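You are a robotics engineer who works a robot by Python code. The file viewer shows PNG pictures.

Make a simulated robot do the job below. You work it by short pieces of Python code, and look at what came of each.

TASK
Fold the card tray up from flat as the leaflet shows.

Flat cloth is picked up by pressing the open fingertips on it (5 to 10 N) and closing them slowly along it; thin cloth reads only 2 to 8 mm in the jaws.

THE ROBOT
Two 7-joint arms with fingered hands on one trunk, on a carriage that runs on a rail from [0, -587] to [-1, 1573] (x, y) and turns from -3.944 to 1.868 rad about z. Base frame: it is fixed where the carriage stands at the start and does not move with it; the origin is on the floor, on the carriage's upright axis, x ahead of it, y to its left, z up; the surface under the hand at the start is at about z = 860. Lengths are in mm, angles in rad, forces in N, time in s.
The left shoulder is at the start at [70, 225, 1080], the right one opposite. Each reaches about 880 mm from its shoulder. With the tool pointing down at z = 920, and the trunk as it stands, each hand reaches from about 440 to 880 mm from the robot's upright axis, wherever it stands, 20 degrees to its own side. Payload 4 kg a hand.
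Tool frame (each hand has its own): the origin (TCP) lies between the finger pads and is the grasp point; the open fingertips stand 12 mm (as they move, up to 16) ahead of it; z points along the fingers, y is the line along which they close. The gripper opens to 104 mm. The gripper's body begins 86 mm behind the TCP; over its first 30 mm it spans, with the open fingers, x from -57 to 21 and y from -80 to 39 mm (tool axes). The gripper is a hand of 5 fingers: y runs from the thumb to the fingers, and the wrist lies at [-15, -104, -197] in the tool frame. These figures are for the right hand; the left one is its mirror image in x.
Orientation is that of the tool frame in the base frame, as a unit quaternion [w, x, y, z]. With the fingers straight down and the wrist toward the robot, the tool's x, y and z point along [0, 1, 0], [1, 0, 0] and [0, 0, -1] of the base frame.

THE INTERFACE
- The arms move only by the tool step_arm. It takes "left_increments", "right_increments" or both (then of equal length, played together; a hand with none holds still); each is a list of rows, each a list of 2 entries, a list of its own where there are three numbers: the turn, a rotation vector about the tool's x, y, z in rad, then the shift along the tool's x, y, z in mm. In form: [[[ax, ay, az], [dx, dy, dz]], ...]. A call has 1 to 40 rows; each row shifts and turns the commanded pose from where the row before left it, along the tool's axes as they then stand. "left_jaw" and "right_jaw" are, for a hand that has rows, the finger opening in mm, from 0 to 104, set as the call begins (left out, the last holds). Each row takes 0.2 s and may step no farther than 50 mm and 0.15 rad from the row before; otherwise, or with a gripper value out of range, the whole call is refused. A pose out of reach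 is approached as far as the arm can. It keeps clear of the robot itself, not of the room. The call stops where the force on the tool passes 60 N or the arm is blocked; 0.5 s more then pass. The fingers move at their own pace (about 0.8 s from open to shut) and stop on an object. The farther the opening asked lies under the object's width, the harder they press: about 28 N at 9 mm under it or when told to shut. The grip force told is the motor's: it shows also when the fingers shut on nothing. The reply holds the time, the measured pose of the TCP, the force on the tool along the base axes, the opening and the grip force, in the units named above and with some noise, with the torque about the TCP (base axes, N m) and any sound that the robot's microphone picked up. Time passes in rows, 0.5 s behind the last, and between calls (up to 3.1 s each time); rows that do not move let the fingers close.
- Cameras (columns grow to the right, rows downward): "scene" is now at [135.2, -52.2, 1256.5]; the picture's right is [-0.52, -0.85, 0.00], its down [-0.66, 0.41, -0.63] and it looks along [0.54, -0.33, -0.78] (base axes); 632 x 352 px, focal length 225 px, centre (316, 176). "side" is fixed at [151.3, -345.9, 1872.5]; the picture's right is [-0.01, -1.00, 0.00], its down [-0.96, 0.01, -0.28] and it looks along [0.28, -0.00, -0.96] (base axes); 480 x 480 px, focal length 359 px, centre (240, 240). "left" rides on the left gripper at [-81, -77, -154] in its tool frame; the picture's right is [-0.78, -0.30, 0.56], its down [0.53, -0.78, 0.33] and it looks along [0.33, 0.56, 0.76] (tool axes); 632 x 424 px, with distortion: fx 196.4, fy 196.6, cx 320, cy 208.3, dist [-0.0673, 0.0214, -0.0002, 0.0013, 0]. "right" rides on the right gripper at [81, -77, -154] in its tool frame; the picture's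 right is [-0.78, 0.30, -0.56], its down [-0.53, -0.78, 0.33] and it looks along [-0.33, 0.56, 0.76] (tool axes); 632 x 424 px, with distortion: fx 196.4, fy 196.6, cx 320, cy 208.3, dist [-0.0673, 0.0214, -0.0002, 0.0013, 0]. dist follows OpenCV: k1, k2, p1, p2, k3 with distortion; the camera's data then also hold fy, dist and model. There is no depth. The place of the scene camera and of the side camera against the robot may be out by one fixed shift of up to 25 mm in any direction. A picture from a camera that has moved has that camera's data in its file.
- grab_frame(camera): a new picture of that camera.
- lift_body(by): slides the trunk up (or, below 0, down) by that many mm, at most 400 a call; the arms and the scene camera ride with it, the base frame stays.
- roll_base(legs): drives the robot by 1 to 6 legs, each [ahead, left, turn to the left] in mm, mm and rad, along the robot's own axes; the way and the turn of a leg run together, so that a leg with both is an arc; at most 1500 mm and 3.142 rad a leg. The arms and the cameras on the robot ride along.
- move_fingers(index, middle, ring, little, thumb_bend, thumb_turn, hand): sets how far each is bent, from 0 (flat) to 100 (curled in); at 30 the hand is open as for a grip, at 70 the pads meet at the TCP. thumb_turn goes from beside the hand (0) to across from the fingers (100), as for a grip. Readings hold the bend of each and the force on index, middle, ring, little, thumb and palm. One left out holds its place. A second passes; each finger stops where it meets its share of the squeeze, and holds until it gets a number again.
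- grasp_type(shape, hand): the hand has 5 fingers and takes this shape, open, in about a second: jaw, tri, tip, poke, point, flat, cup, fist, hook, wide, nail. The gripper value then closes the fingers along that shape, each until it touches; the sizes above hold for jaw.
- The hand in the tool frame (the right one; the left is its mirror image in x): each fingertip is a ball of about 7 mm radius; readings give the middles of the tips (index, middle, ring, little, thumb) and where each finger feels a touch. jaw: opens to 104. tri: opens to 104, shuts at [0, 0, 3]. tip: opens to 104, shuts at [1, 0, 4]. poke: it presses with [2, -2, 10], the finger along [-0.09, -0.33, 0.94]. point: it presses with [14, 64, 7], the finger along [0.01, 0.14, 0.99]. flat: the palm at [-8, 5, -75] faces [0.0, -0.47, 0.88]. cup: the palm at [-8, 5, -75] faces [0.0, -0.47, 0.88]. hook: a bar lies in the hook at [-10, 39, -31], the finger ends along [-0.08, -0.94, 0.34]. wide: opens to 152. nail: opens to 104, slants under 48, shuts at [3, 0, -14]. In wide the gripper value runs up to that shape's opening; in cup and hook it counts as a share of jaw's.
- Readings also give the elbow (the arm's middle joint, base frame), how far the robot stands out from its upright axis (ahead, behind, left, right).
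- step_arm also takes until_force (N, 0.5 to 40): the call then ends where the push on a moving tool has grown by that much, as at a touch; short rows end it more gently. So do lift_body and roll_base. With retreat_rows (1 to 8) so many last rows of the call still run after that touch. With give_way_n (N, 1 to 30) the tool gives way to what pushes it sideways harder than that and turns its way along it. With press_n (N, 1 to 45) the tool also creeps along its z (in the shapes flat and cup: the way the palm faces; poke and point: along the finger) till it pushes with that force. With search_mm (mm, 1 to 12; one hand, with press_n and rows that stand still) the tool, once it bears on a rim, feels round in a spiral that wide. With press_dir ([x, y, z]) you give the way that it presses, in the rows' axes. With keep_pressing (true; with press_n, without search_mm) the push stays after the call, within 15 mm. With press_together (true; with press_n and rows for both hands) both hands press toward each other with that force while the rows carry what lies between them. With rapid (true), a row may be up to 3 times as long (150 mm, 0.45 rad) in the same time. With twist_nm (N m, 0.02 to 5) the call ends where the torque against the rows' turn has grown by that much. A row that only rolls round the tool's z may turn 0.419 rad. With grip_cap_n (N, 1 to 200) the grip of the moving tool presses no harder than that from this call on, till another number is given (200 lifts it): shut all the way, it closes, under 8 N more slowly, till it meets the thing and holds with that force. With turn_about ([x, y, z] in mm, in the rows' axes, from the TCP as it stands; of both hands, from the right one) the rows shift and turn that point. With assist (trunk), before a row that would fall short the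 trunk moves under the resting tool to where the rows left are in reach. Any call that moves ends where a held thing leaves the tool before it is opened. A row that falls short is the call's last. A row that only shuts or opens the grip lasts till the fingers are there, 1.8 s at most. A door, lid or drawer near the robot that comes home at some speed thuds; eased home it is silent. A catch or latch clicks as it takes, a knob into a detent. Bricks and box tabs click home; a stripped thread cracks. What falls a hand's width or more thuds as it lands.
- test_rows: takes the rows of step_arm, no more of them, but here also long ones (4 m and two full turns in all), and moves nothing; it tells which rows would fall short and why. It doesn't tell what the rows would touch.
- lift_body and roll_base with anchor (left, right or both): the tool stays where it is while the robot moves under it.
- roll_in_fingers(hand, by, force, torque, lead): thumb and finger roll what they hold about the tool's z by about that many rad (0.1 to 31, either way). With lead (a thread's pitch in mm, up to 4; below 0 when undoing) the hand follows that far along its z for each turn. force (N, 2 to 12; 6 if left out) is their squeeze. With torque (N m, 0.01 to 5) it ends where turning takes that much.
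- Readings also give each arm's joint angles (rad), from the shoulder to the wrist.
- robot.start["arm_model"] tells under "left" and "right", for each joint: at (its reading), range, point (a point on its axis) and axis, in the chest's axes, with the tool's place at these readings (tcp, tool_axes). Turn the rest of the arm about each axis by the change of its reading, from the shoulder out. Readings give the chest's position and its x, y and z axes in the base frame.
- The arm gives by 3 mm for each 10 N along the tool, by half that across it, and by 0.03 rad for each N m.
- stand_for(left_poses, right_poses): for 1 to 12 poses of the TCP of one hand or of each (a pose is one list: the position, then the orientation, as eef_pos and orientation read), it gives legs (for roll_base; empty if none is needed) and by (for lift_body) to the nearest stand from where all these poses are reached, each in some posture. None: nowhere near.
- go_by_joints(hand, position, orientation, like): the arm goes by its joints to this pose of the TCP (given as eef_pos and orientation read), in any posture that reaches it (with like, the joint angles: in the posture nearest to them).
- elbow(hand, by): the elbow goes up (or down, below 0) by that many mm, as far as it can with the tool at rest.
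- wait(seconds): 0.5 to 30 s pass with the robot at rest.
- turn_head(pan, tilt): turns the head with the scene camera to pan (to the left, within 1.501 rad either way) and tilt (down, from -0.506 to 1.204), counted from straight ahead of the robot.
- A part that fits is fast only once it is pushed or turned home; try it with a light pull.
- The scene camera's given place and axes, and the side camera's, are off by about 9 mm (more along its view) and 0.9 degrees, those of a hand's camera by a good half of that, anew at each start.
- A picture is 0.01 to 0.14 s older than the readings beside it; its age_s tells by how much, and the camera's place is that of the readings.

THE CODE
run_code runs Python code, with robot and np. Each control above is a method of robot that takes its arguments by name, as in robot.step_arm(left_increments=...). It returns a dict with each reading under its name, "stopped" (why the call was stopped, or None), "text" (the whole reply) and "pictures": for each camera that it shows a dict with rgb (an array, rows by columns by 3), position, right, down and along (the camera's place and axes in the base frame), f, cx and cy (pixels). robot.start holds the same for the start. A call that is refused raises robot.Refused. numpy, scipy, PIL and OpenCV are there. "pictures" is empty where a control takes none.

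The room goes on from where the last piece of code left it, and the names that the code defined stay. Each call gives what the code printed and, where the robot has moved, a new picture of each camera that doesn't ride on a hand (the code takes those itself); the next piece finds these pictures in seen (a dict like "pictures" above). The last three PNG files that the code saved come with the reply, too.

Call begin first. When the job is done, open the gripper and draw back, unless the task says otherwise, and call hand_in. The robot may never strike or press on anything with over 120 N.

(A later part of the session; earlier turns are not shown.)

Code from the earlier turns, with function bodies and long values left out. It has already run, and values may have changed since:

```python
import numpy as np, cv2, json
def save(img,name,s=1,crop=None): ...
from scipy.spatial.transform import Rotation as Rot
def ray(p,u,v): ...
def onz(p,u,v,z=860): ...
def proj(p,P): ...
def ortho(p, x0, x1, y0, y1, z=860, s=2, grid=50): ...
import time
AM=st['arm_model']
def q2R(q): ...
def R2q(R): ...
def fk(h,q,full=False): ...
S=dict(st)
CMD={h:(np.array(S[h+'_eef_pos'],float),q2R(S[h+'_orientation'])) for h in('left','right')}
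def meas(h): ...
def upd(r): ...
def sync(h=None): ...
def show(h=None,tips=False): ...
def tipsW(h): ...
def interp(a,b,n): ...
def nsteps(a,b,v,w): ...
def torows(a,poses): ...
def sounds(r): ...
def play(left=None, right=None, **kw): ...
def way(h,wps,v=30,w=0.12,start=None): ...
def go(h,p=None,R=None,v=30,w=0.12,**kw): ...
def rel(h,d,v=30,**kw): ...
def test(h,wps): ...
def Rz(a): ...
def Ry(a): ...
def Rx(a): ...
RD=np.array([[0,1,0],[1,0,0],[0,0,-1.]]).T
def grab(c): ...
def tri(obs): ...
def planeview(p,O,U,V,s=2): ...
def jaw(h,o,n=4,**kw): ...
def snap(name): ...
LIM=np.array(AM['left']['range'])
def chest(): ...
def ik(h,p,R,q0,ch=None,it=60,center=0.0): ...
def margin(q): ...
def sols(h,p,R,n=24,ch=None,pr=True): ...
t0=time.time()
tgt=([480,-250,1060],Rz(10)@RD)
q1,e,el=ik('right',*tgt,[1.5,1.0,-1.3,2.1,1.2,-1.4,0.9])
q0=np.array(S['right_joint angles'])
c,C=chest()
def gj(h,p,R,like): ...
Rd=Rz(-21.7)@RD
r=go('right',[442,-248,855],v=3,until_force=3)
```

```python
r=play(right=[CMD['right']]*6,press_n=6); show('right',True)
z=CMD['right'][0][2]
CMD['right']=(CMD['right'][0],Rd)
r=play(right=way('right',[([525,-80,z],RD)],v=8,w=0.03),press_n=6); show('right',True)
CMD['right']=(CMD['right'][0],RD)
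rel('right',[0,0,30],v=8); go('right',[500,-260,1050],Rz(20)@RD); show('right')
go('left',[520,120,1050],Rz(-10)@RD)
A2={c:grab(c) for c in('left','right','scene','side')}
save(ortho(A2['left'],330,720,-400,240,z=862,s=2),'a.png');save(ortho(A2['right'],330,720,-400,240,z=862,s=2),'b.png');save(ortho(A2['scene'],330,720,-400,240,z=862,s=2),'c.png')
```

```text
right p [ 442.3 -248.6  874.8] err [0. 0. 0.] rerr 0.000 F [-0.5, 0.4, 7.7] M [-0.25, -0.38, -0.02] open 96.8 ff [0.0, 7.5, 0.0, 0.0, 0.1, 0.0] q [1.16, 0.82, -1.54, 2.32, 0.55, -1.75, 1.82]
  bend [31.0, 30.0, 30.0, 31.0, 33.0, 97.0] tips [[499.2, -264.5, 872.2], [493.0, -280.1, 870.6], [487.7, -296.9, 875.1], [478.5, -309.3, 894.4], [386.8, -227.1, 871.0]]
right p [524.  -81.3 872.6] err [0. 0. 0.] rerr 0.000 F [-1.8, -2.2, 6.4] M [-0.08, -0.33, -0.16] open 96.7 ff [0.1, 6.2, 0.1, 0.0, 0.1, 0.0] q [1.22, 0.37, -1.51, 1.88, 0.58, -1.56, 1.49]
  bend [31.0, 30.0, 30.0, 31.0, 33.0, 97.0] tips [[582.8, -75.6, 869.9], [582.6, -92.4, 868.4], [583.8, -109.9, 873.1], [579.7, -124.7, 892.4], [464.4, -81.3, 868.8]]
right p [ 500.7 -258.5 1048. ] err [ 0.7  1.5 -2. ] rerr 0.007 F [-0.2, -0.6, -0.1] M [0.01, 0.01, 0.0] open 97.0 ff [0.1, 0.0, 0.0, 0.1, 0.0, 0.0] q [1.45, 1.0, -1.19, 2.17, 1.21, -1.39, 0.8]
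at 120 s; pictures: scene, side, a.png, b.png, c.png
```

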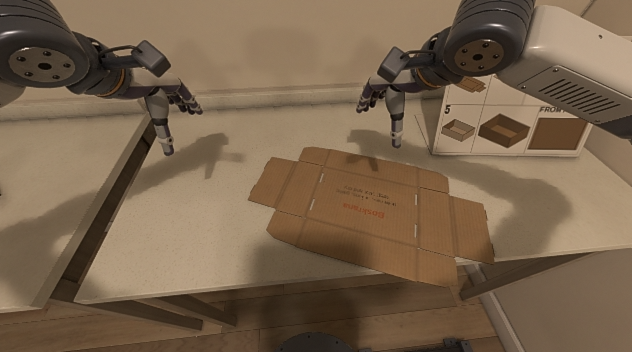

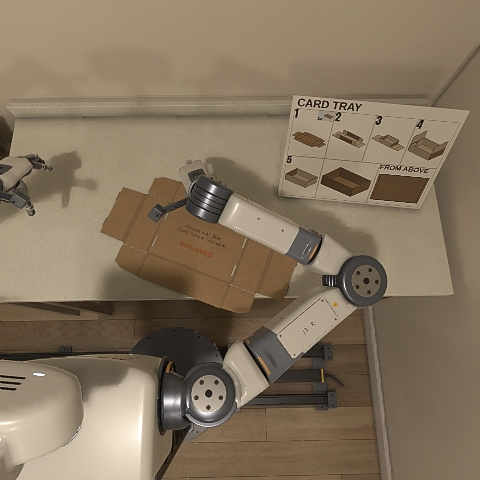

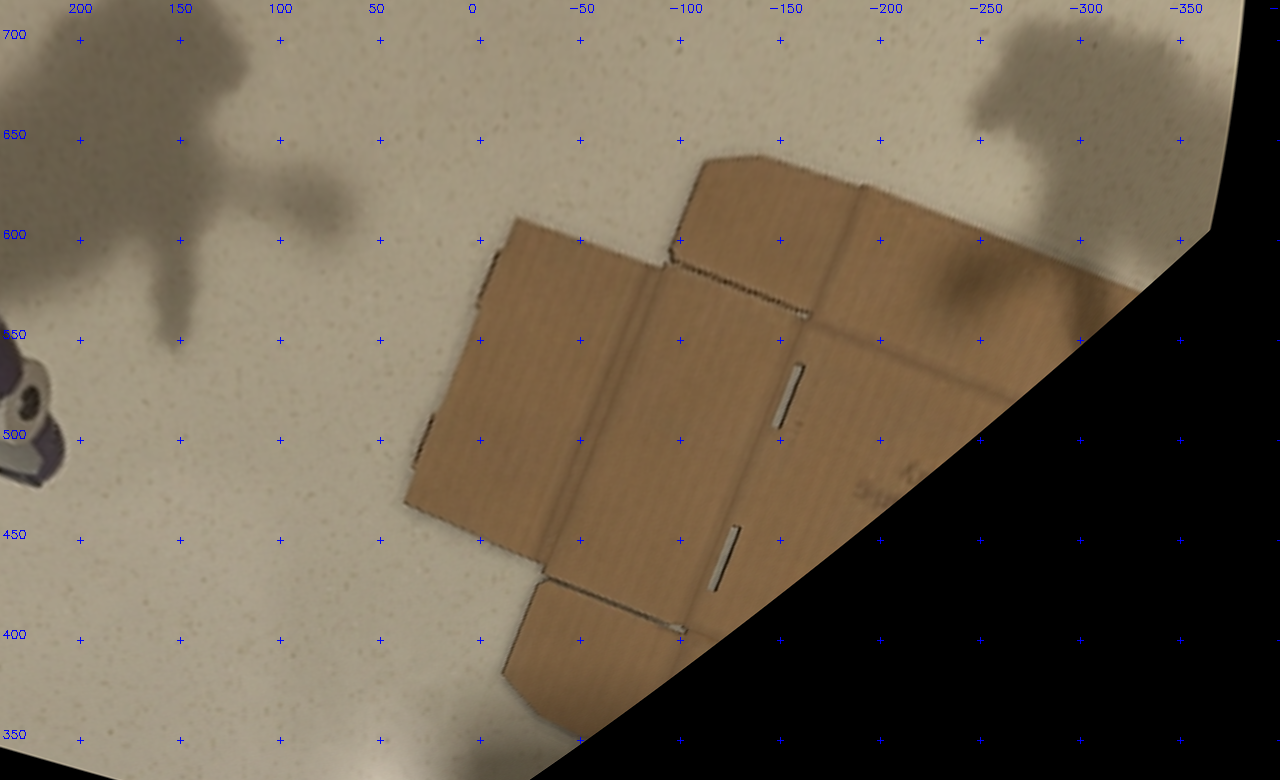

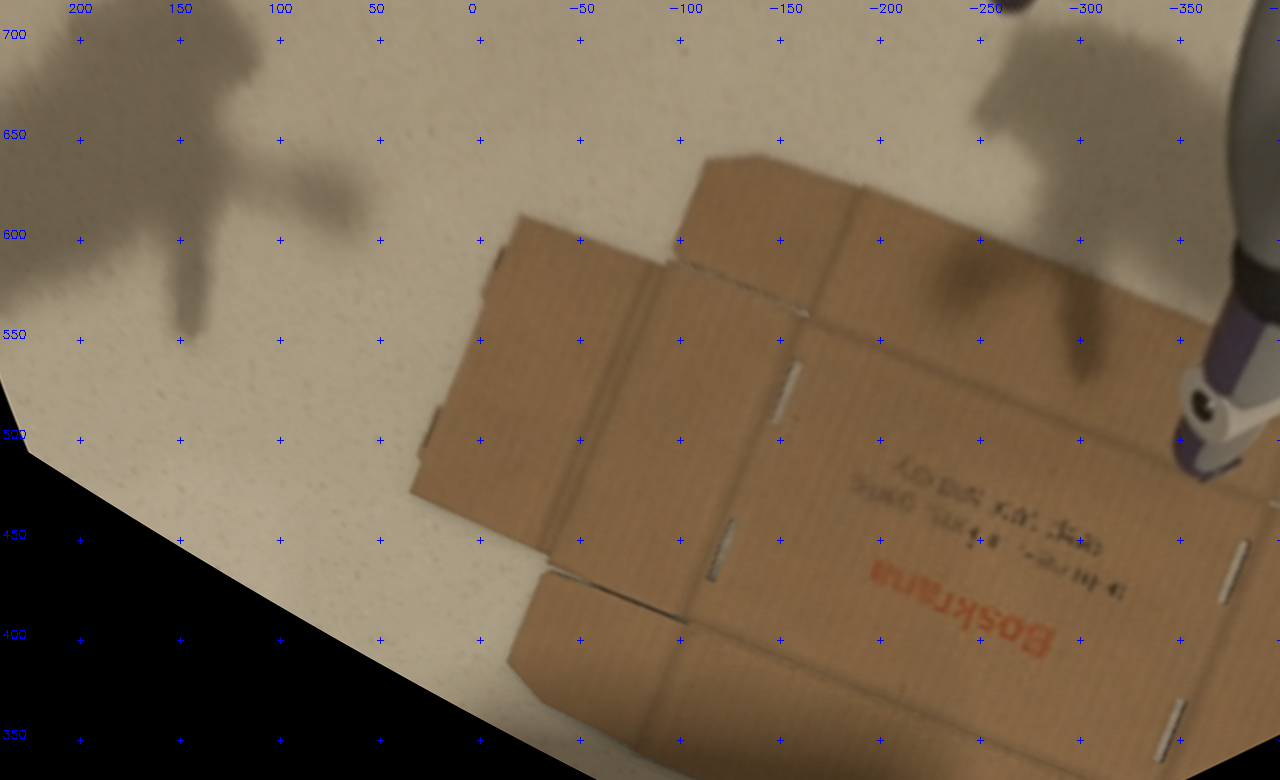

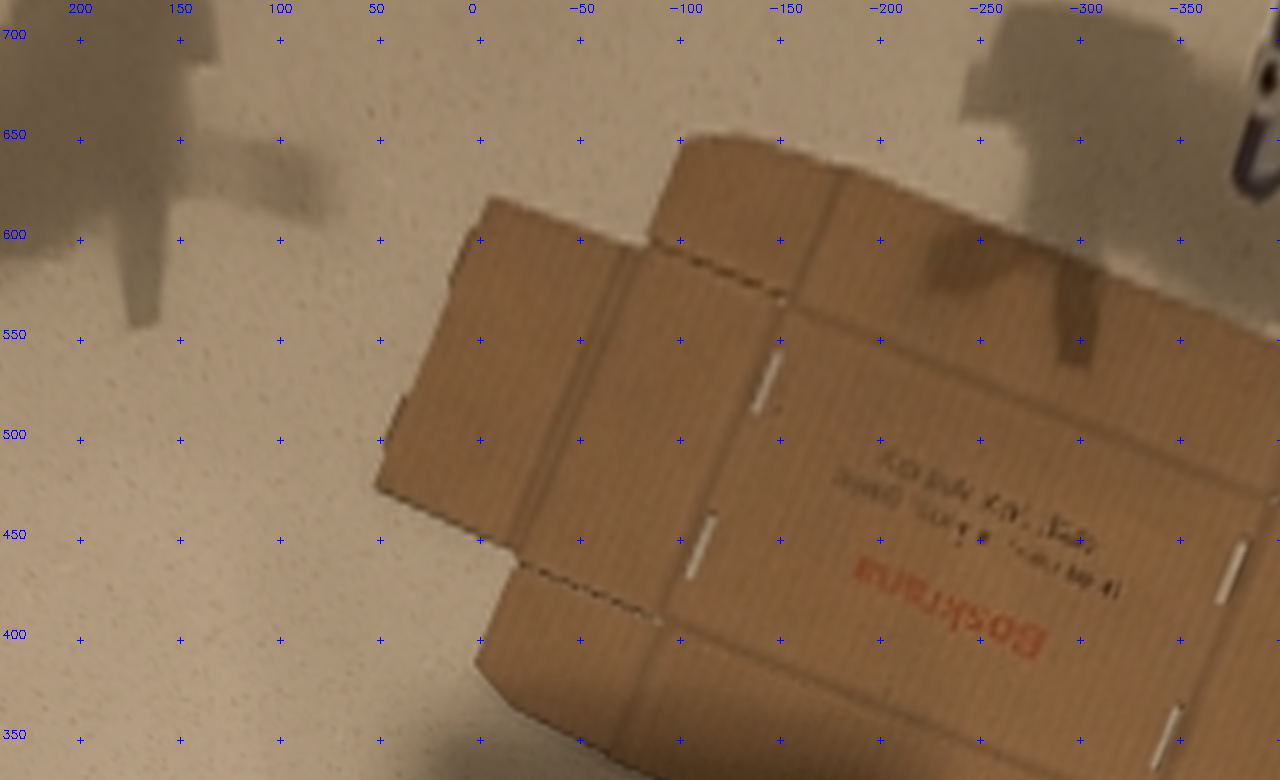

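```python
def fingers(h,wait=1.5,**kw):
    upd(robot.move_fingers(hand=h,**kw))
    if wait: upd(robot.wait(seconds=wait))
def tipsT(h,n=3):
    T=[]
    for i in range(n):
        upd(robot.wait(seconds=0.5)); T.append(S[h+'_fingertips'])
    return np.mean(T,0)
upd(robot.grasp_type(shape='wide',hand='right')); upd(robot.wait(seconds=1))
fingers('right',index=5,middle=100,ring=100,little=100,wait=2.5)
T=tipsT('right'); print(T,S['right_bend'])
d=T[0]-T[4]; tilt=np.degrees(np.arctan2(d[2],d[1])); print(tilt)
Rt=Rot.from_euler('x',-tilt,degrees=True).as_matrix()
print((Rt@T.T).T)
mid=(T[0]+T[4])/2
def at(pt,R,off): return (np.array(pt,float)-R@np.array(off,float),R)
R1=Rz(-21.7+30)@RD@Rt; R2=Rz(30)@RD@Rt
go('right',*at([440,-248,890],R1,mid)); show('right',True)
r=go('right',*at([440,-248,855],R1,mid),v=3,until_force=3); show('right',True); print(S.get('right_touch'))
r=play(right=[CMD['right']]*8,press_n=8); show('right',True); print(S.get('right_touch'))
```

```text
[[  9.2  90.8 -17.9]
 [ -9.6  -6.5 -56.9]
 [-24.9  -9.  -62.6]
 [-32.5 -19.2 -51.5]
 [  0.5 -85.1 -15.5]] [4.0, 100.0, 100.0, 94.0, 0.0, 100.0]
-0.7817017552666936
[[  9.2  91.  -16.7]
 [ -9.6  -5.7 -57. ]
 [-24.9  -8.2 -62.8]
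 [-32.5 -18.5 -51.8]
 [  0.5 -84.9 -16.7]]
right p [ 437.6 -249.8  870.6] err [-0.1  3.4 -2.7] rerr 0.007 F [-0.8, -0.1, 0.1] M [-0.01, 0.01, 0.01] open 160.6 ff [0.1, 0.1, 0.1, 0.1, 0.0, 0.0] q [1.08, 1.02, -1.43, 2.36, 0.6, -1.32, 1.26]
  bend [4.0, 100.0, 100.0, 100.0, 0.0, 100.0] tips [[526.4, -228.0, 887.5], [433.2, -260.3, 927.5], [433.5, -275.9, 933.4], [433.0, -286.5, 938.4], [353.4, -261.2, 887.0]]
NOTE ["stopped in row 9 (right hand): the force on the tool changed by as much as was asked; the commanded pose now lies on the row's line, as far along as the tool got"]
STOPPED stopped in row 9 (right hand): the force on the tool changed by as much as was asked; the commanded pose now lies on the row's line, as far along as the tool got
right p [ 437.8 -251.   852.6] err [0. 0. 0.] rerr 0.000 F [0.4, -0.9, 1.1] M [0.0, 0.11, 0.02] open 161.2 ff [0.3, 0.0, 0.0, 0.1, 1.3, 0.1] q [1.04, 1.02, -1.45, 2.34, 0.55, -1.3, 1.27]
  bend [4.0, 100.0, 100.0, 100.0, 0.0, 100.0] tips [[527.2, -227.5, 869.3], [433.6, -261.6, 909.5], [434.0, -277.1, 915.4], [433.6, -287.8, 920.4], [353.9, -262.3, 869.5]]
[None, None, None, None, [0.1, -85.1, -8.7]]
right p [ 438.4 -250.6  851. ] err [0. 0. 0.] rerr 0.000 F [1.0, -0.2, 7.8] M [-0.06, 0.62, 0.01] open 163.2 ff [0.2, 0.0, 0.0, 0.1, 7.6, 0.0] q [1.04, 1.02, -1.44, 2.33, 0.55, -1.29, 1.27]
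  bend [2.0, 100.0, 100.0, 100.0, 0.0, 100.0] tips [[529.8, -224.9, 869.0], [434.4, -261.2, 908.0], [434.8, -276.7, 913.8], [434.4, -287.4, 918.8], [354.6, -261.9, 868.1]]
[None, None, None, None, [-0.5, -85.1, -9.4]]
at 135 s; pictures: scene, side
```

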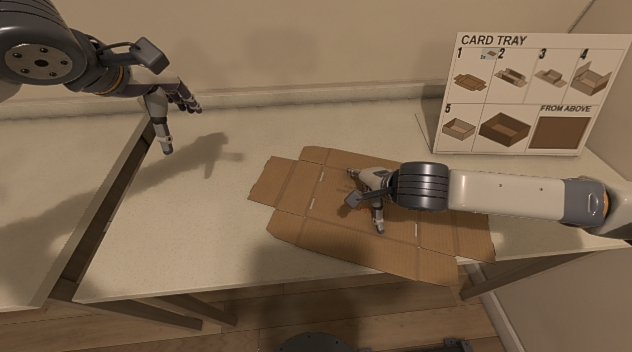

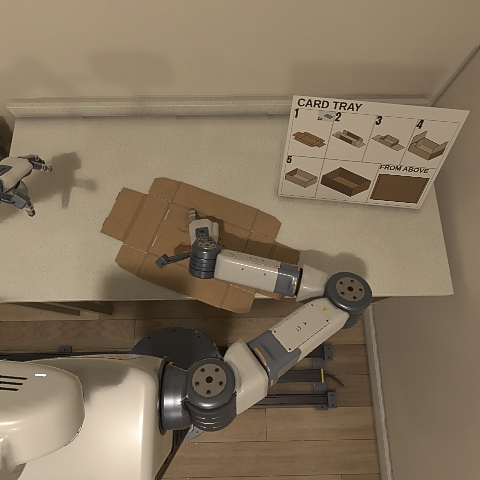

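```python
def rot_about(pose,pt,Rw):
    pt=np.array(pt,float); return (pt+Rw@(pose[0]-pt),Rw@pose[1])
def axrot(ax,deg):
    ax=np.array(ax,float); return Rot.from_rotvec(ax/np.linalg.norm(ax)*np.radians(deg)).as_matrix()
th=tipsW('right')[4]
for i in range(4):
    ps=rot_about(CMD['right'],th,axrot(CMD['right'][1][:,0],0.7))
    play(right=[ps]*3); show('right',True); print(S.get('right_touch'))
    if S['right_finger forces'][0]>2.5: break
```

```text
right p [ 437.8 -250.6  851.2] err [-0.4  0.   1.2] rerr 0.003 F [0.8, -0.6, 7.6] M [-0.02, 0.28, -0.06] open 163.5 ff [2.2, 0.0, 0.0, 0.0, 5.7, 0.0] q [1.04, 1.01, -1.44, 2.32, 0.56, -1.3, 1.26]
  bend [3.0, 100.0, 100.0, 100.0, 0.0, 100.0] tips [[528.9, -226.2, 870.2], [434.4, -261.0, 908.2], [434.8, -276.5, 914.1], [434.5, -287.2, 919.2], [354.1, -261.8, 869.3]]
[[11.2, 92.6, -14.8], None, None, None, [-0.5, -85.2, -9.6]]
right p [ 437.3 -250.9  850.1] err [-0.7 -0.2  1.2] rerr 0.010 F [1.2, -0.4, 7.3] M [0.03, 0.09, -0.05] open 164.4 ff [2.9, 0.1, 0.1, 0.0, 4.1, 0.0] q [1.04, 1.01, -1.44, 2.32, 0.57, -1.3, 1.26]
  bend [2.0, 100.0, 100.0, 100.0, 0.0, 100.0] tips [[529.5, -226.5, 868.5], [434.3, -260.9, 907.2], [434.8, -276.3, 913.2], [434.5, -287.0, 918.3], [353.8, -262.0, 868.8]]
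[[10.8, 93.8, -17.0], None, None, None, [-0.6, -85.0, -9.9]]
at 137 s; pictures: scene, side
```

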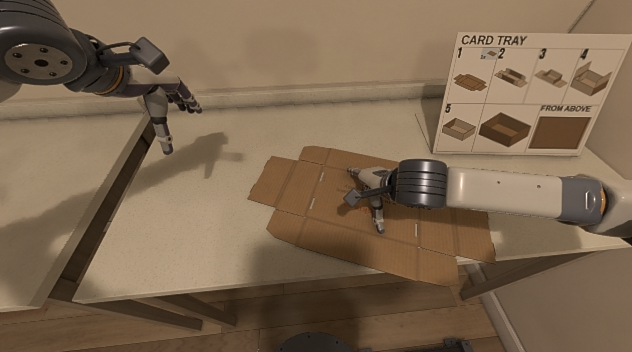

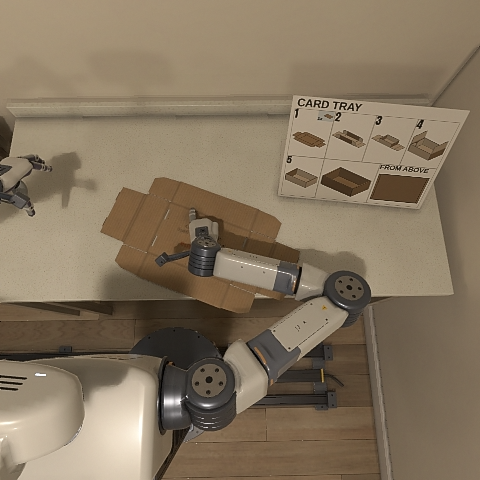

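```python
a=CMD['right']; c0=np.array([438,-250,862.]); c1=np.array([525,-80,862.])
def dragpose(s): 
    Rw=Rz(21.7*s); return (c0+(c1-c0)*s+Rw@(a[0]-c0),Rw@a[1])
play(right=[dragpose(s) for s in np.linspace(0,0.5,16)[1:]],press_n=7); show('right',True)
```

```text
right p [ 480.2 -167.   850.1] err [0. 0. 0.] rerr 0.000 F [-1.3, -2.6, 7.7] M [0.04, 0.01, 0.02] open 163.4 ff [2.9, 0.0, 0.0, 0.0, 4.1, 0.0] q [1.1, 0.75, -1.44, 2.12, 0.64, -1.28, 1.1]
  bend [3.0, 100.0, 100.0, 100.0, 0.0, 100.0] tips [[565.4, -128.6, 868.3], [478.8, -177.8, 907.1], [482.2, -193.0, 913.0], [483.9, -203.5, 918.1], [400.2, -195.3, 868.2]]
at 140 s; pictures: scene, side
```

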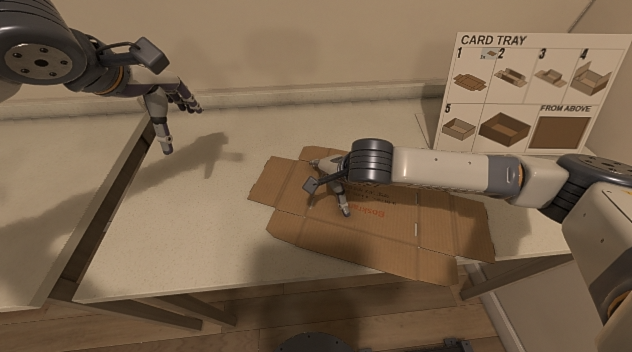

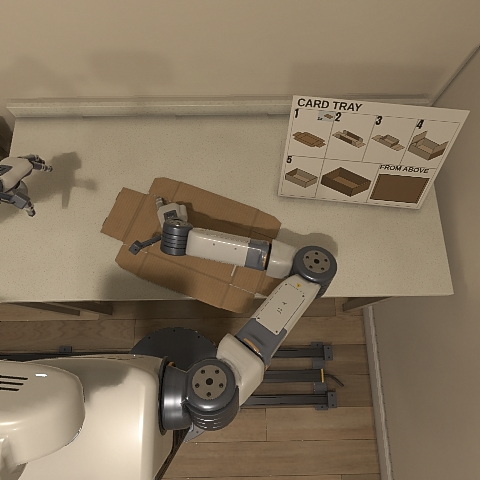

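```python
rel('right',[0,0,30],v=8); go('right',[500,-260,1050],Rz(20)@RD)
upd(robot.grasp_type(shape='nail',hand='right'))
upd(robot.roll_base(legs=[[0,0,-0.379]])); sync(); print(S['robot x, y, heading'])
upd(robot.turn_head(pan=0.0,tilt=0.9))
D=dict(L=127.,W=81.5,H=72.,EL=76.,EH=74.,RS=7.,FL=72.,FW=76.)
TR=dict(x=438.,y=-250.,z=861.,yaw=-21.5,far=0.,near=0.,eFL=0.,eFR=0.,eNL=0.,eNR=0.,endL=0.,endR=0.,r1L=0.,r1R=0.,r2L=0.,r2R=0.)
def TW(u,v,w=0,T=None):
    T=T or TR; return np.array([T['x'],T['y'],T['z']])+Rz(T['yaw'])@np.array([v,u,w],float)
def WT(P,T=None):
    T=T or TR; a=(np.array(P,float)-np.array([T['x'],T['y'],T['z']]))@Rz(T['yaw']); return a[...,[1,0,2]]
def model(T=None,D_=None):
    T=T or TR; d=D_ or D; L,W,H=d['L'],d['W'],d['H']; P={}
    cs=lambda a:(np.cos(np.radians(a)),np.sin(np.radians(a)))
    P['base']=[(L,W,0),(-L,W,0),(-L,-W,0),(L,-W,0)]
    for nm,sv,k in(('far',1,'F'),('near',-1,'N')):
        c,s=cs(T[nm]); up=np.array([0,sv*c,s]); nin=np.array([0,-sv*s,c]); o=np.array([0,sv*W,0]); eu=np.array([1.,0,0])
        P[nm]=[o+L*eu,o+L*eu+H*up,o-L*eu+H*up,o-L*eu]
        for su,kk in((1,'L'),(-1,'R')):
            ce,se=cs(T['e'+k+kk]); e=su*eu*ce+nin*se; b=o+su*(L-1)*eu
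            P['e'+k+kk]=[b+3*up,b+(H-2)*up,b+e*d['EL']*0.7+(H-4)*up,b+e*d['EL']+(H-18)*up,b+e*d['EL']+6*up]
    for su,kk in((1,'L'),(-1,'R')):
        o=np.array([su*L,0,0.]); ev=np.array([0,1.,0]); a=0
        for nm,ln,w in(('end',d['EH'],W),('r1',d['RS'],d['FW']+1),('r2',d['FL'],d['FW'])):
            a+=T[nm+kk]; c,s=cs(a); e=np.array([su*c,0,s])
            P[nm+kk]=[o+w*ev,o+w*ev+ln*e,o-w*ev+ln*e,o-w*ev]; o=o+ln*e
        for sv in(1,-1):
            P['slot%s%d'%(kk,sv)]=[(su*(L-5),sv*27,0),(su*(L-5),sv*60,0),(su*(L-10),sv*60,0),(su*(L-10),sv*27,0)]
    return {k:np.array([TW(*p,T=T) for p in v]) for k,v in P.items()}
def overlay(p,s=2,T=None,crop=None,tips=True,draw=True):
    im=cv2.resize(p['rgb'],None,fx=s,fy=s,interpolation=cv2.INTER_CUBIC)
    def ok(X):
        Z=(X-p['position'])@p['along']; r=np.linalg.norm(X-p['position'],axis=1); return Z>0.42*r
    if draw:
      for k,v in model(T).items():
        for i in range(len(v)):
            X=v[i]+(v[(i+1)%len(v)]-v[i])*np.linspace(0,1,9)[:,None]; X=X[ok(X)]
            if len(X)>1: cv2.polylines(im,[np.round(((proj(p,X)+.5)*s-.5)*8).astype(np.int32)],False,(0,255,255),1,cv2.LINE_AA,3)
      if tips:
        for h in('left','right'):
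            X=tipsW(h)[[0,4]]; X=X[ok(X)]
            for uv in proj(p,X) if len(X) else []: cv2.circle(im,tuple(int(t) for t in (uv+.5)*s),3,(255,0,0),-1)
    if crop is not None: im=im[int(crop[1]*s):int(crop[3]*s),int(crop[0]*s):int(crop[2]*s)]
    return im
RT=lambda a=0:Rz(TR['yaw']+a)@RD
go('left',TW(250,-10,170),RT(-45)); go('right',TW(-200,30,170),RT(25)); show()
A3={c:grab(c) for c in('left','right','scene','side')}
save(overlay(A3['left']),'a.png');save(overlay(A3['right']),'b.png');save(overlay(A3['scene']),'c.png')
```

```text
NOTE ['stopped in row 3 (right hand): the held thing left the tool; the commanded pose is now the measured one']
STOPPED stopped in row 3 (right hand): the held thing left the tool; the commanded pose is now the measured one
[3.3, -82.0, -0.388]
left p [ 520.8  -14.2 1033.2] err [ 0.5 -0.5  2.2] rerr 0.004 F [0.2, -0.6, -0.7] M [-0.01, 0.01, 0.03] open 103.9 ff [0.0, 0.0, 0.1, 0.1, 0.1, 0.0] q [1.37, 1.35, -1.18, 2.16, 1.62, -1.11, 0.03]
right p [ 391.3 -447.2 1031. ] err [-1.3 -0.1  0. ] rerr 0.004 F [0.3, 1.2, -0.7] M [0.02, 0.01, 0.02] open 96.8 ff [0.1, 0.0, 0.0, 0.0, 0.1, 0.0] q [1.34, 1.08, -1.14, 2.17, 1.23, -1.28, 0.63]
at 151 s; pictures: scene, side, a.png, b.png, c.png
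```

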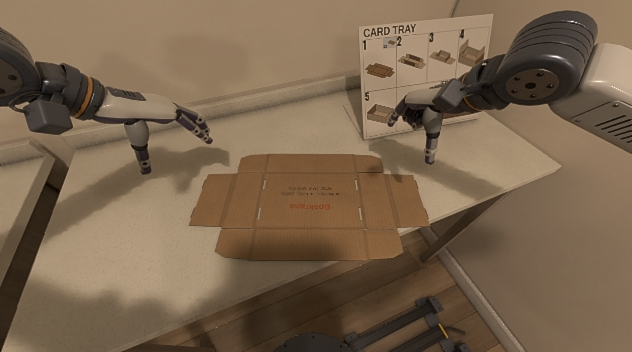

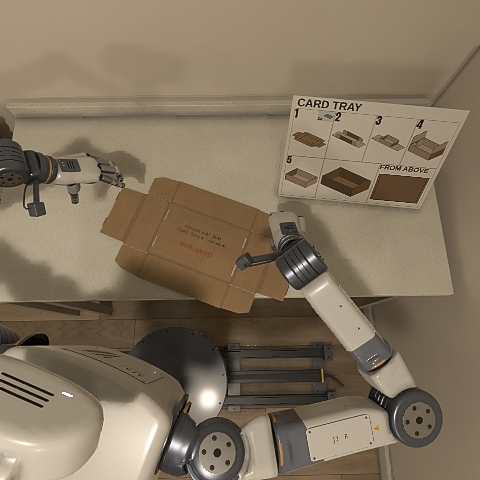

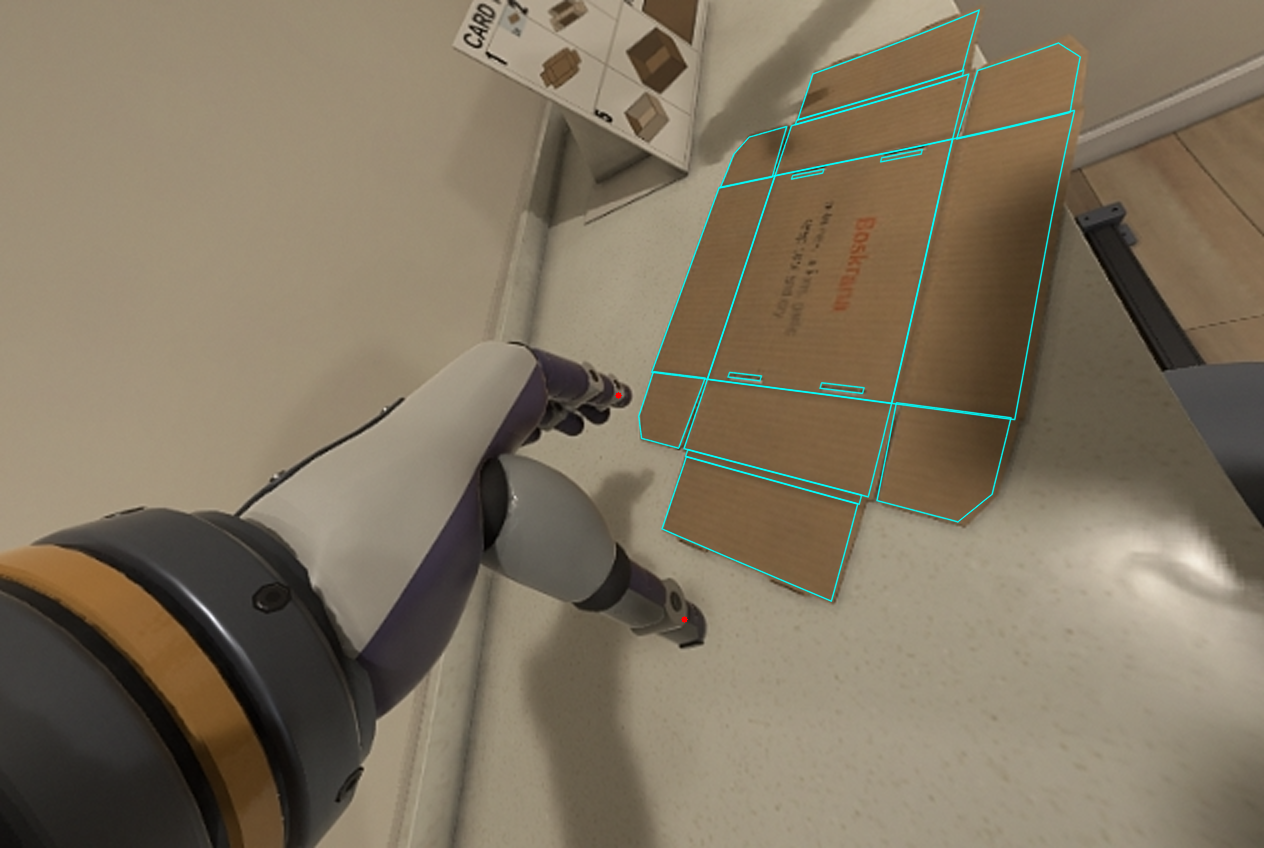

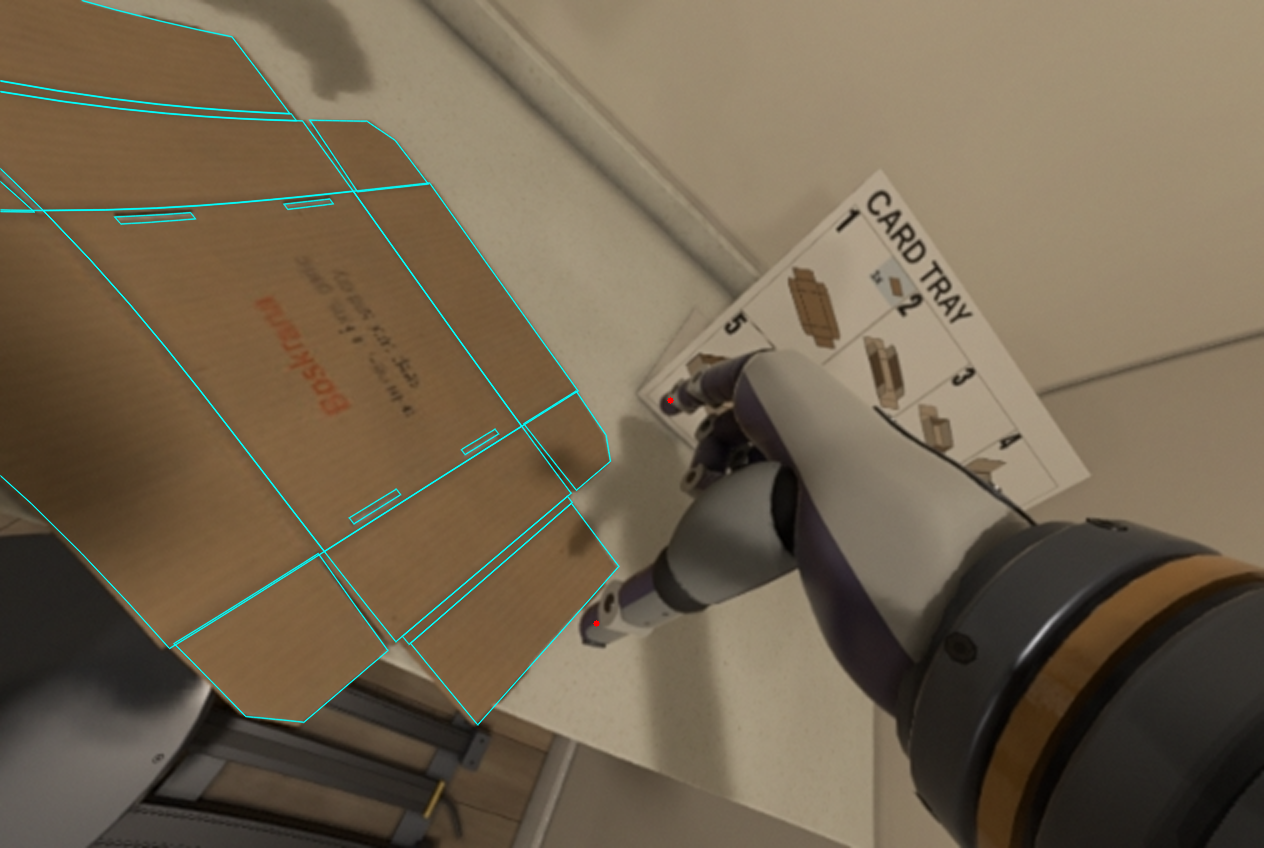

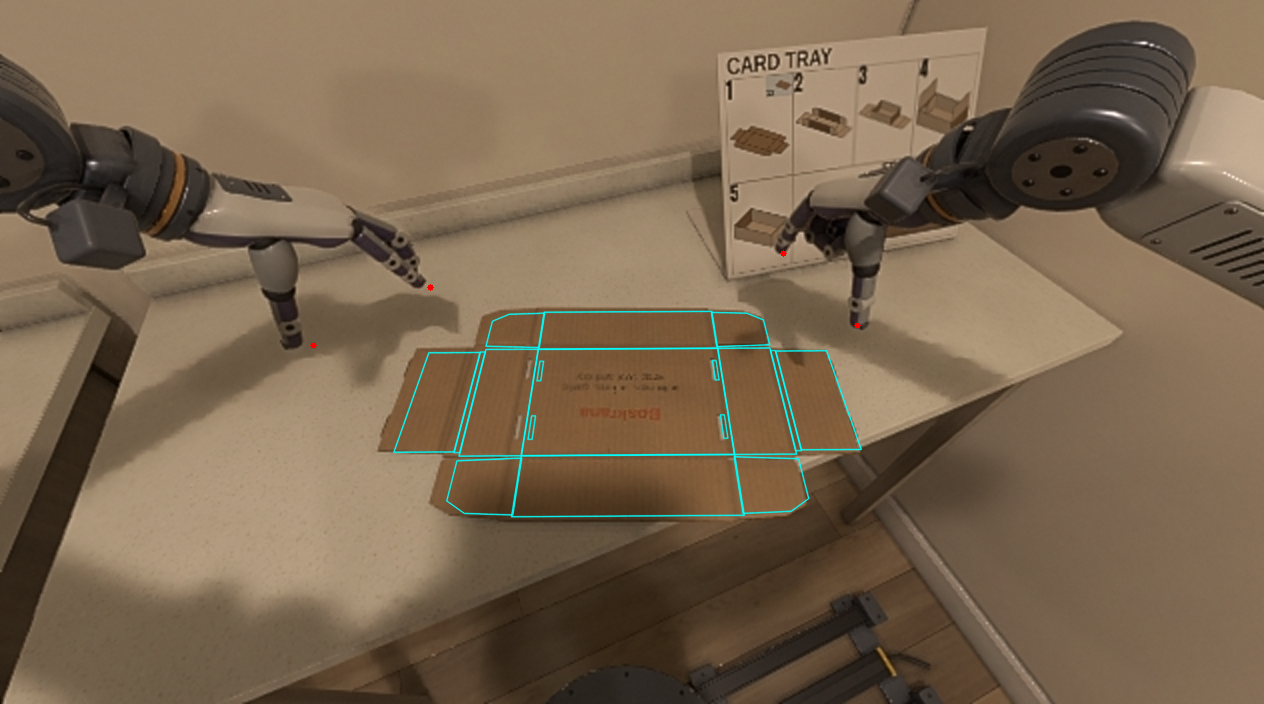

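```python
def gridcrop(p,crop,s,step=10):
    x0,y0,x1,y1=crop
    im=cv2.resize(p['rgb'][y0:y1,x0:x1],None,fx=s,fy=s,interpolation=cv2.INTER_CUBIC).copy()
    for x in range((x0//step+1)*step,x1,step):
        c=int((x-x0+.5)*s); cv2.line(im,(c,0),(c,6),(0,0,255),1)
        if x%(2*step)==0: cv2.putText(im,str(x),(c-12,18),0,0.4,(0,0,255),1)
    for y in range((y0//step+1)*step,y1,step):
        c=int((y-y0+.5)*s); cv2.line(im,(0,c),(6,c),(0,0,255),1)
        if y%(2*step)==0: cv2.putText(im,str(y),(8,c+4),0,0.4,(0,0,255),1)
    return im
save(gridcrop(A3['scene'],(130,110,450,270),4),'a.png')
save(gridcrop(A3['side'],(60,160,320,320),5),'b.png')
TIP3={h:tipsW(h) for h in('left','right')}
```

```text
at 151 s; pictures: a.png, b.png
```

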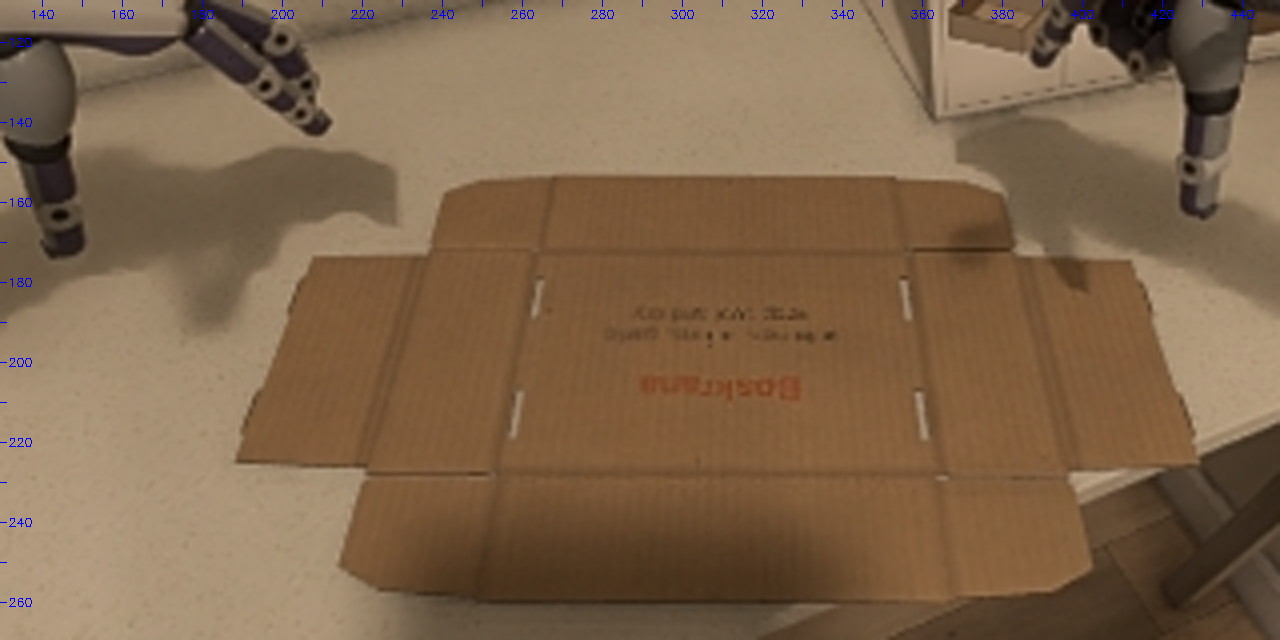

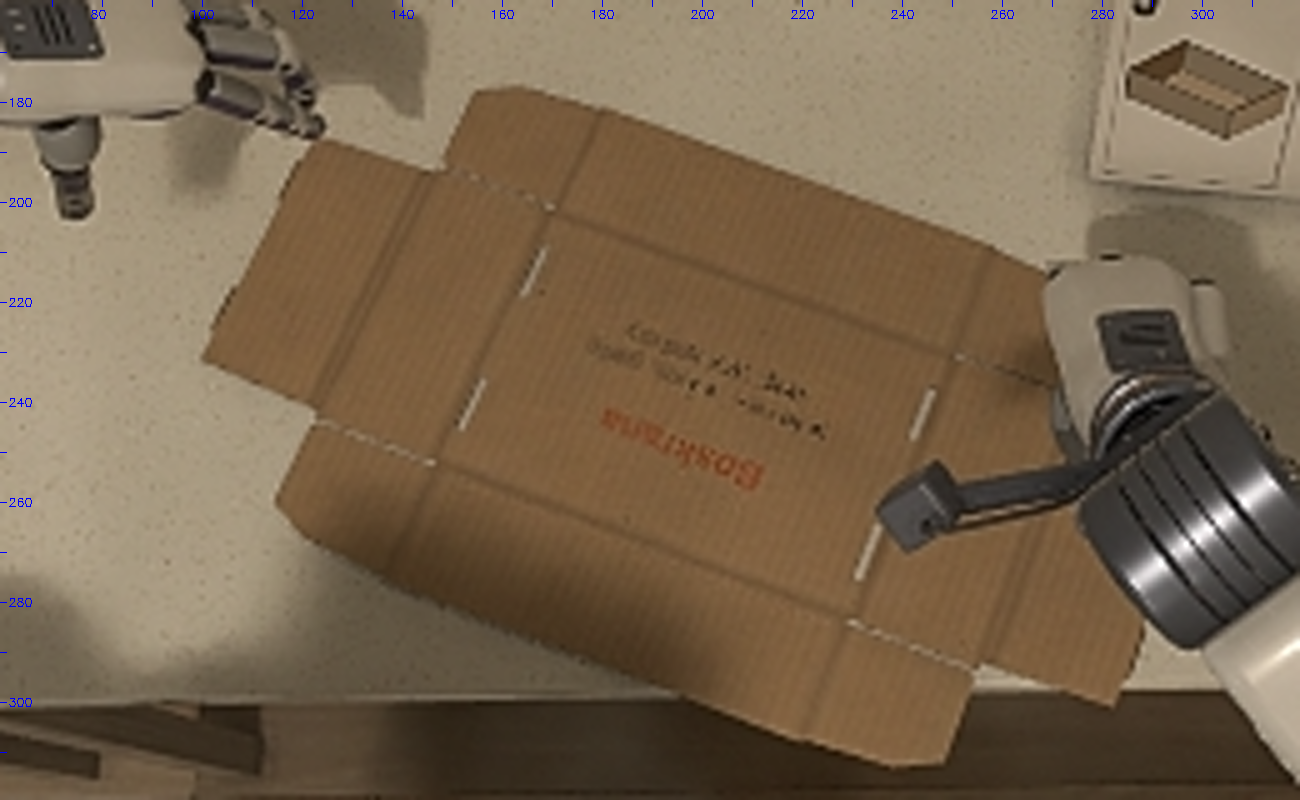

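```python
from scipy.optimize import least_squares
def corr(p,x):
    q=dict(p); A=np.array([p['right'],p['down'],p['along']]).T
    u,_,vt=np.linalg.svd(A); A=u@vt
    B=A@Rot.from_rotvec(x[3:6]).as_matrix()
    q['position']=np.array(p['position'])+A@x[:3]; q['right'],q['down'],q['along']=B.T; return q
def px(X,Y,crop,s): return (crop[0]+(X+.5)/s-.5,crop[1]+(Y+.5)/s-.5)
TR['y']=-249.5; TR['x']=437.5
M=model(); sl=lambda k:M[k].mean(0)
cs=((130,110),4); cd=((60,160),5)
obsS=[(M['r2L'][1],313,256),(M['r2L'][2],236,461),(M['r2R'][1],1130,261),(M['r2R'][2],1198,464),(sl('slotL1'),537,298),(sl('slotL-1'),516,414),(sl('slotR1'),906,299),(sl('slotR-1'),922,416),
 (TIP3['left'][4],63,240),(TIP3['left'][0],316,123),(TIP3['right'][0],1044,54),(TIP3['right'][4],1198,200)]
obsD=[(M['r2L'][1],318,137),(M['r2L'][2],203,359),(M['r2R'][2],1114,707),(sl('slotL1'),535,272),(sl('slotL-1'),472,404),(sl('slotR1'),923,414),(sl('slotR-1'),868,554),(TIP3['left'][4],75,205),(TIP3['left'][0],314,128)]
CORR={}
for c,obs,k in(('scene',obsS,cs),('side',obsD,cd)):
    X=np.array([o[0] for o in obs]); U=np.array([px(o[1],o[2],*k) for o in obs])
    f=lambda x:np.r_[(proj(corr(A3[c],x),X)-U).ravel()/0.5,x[:3]/15,x[3:]/0.016]
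    s=least_squares(f,np.zeros(6)); CORR[c]=s.x; print(c,np.round(s.x,3).tolist(),(proj(corr(A3[c],s.x),X)-U).round(1).tolist())
def grab(c):
    p=robot.grab_frame(camera=c)['pictures'][c]
    return corr(p,CORR[c]) if c in CORR else p
save(overlay(grab('scene'),4,crop=(130,110,450,270)),'a.png')
save(overlay(grab('side'),5,crop=(60,160,320,320)),'b.png')
upd(robot.grasp_type(shape='point',hand='left')); jaw('right',45,8)
TP={'left':tipsT('left'),'right':tipsT('right')}; print(TP)
```

```text
scene [5.48, 4.375, 16.753, 0.003, 0.004, -0.007] [[-0.0, 0.7], [-0.2, 0.6], [0.1, -0.2], [0.8, -0.2], [1.2, -0.2], [1.5, -0.1], [-0.8, -0.3], [-0.7, -0.6], [0.0, -0.6], [-1.1, -0.6], [-0.2, 0.6], [-0.2, 0.9]]
side [1.677, -4.618, 14.4, -0.006, 0.015, -0.003] [[-0.4, -0.4], [-0.4, 0.4], [0.2, 0.3], [0.9, 0.3], [1.2, 0.4], [-0.7, -0.1], [-0.5, -0.4], [0.6, -0.2], [-0.8, -0.3]]
{'left': array([[-14. ,  62.3,   0.4],
       [  9.9,  -7.7, -57.8],
       [ 24.8, -10.5, -63.4],
       [ 36.7,  -9.9, -68. ],
       [-18. ,  30.2, -27.1]]), 'right': array([[  0.4,  29.5, -13.9],
       [ -9.2,  -4.3, -46.8],
       [-25.2,  -7.1, -55.5],
       [-36. ,  -8. , -61.8],
       [  1.2, -30.2, -15.2]])}
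at 162 s; pictures: scene, side, a.png, b.png
```

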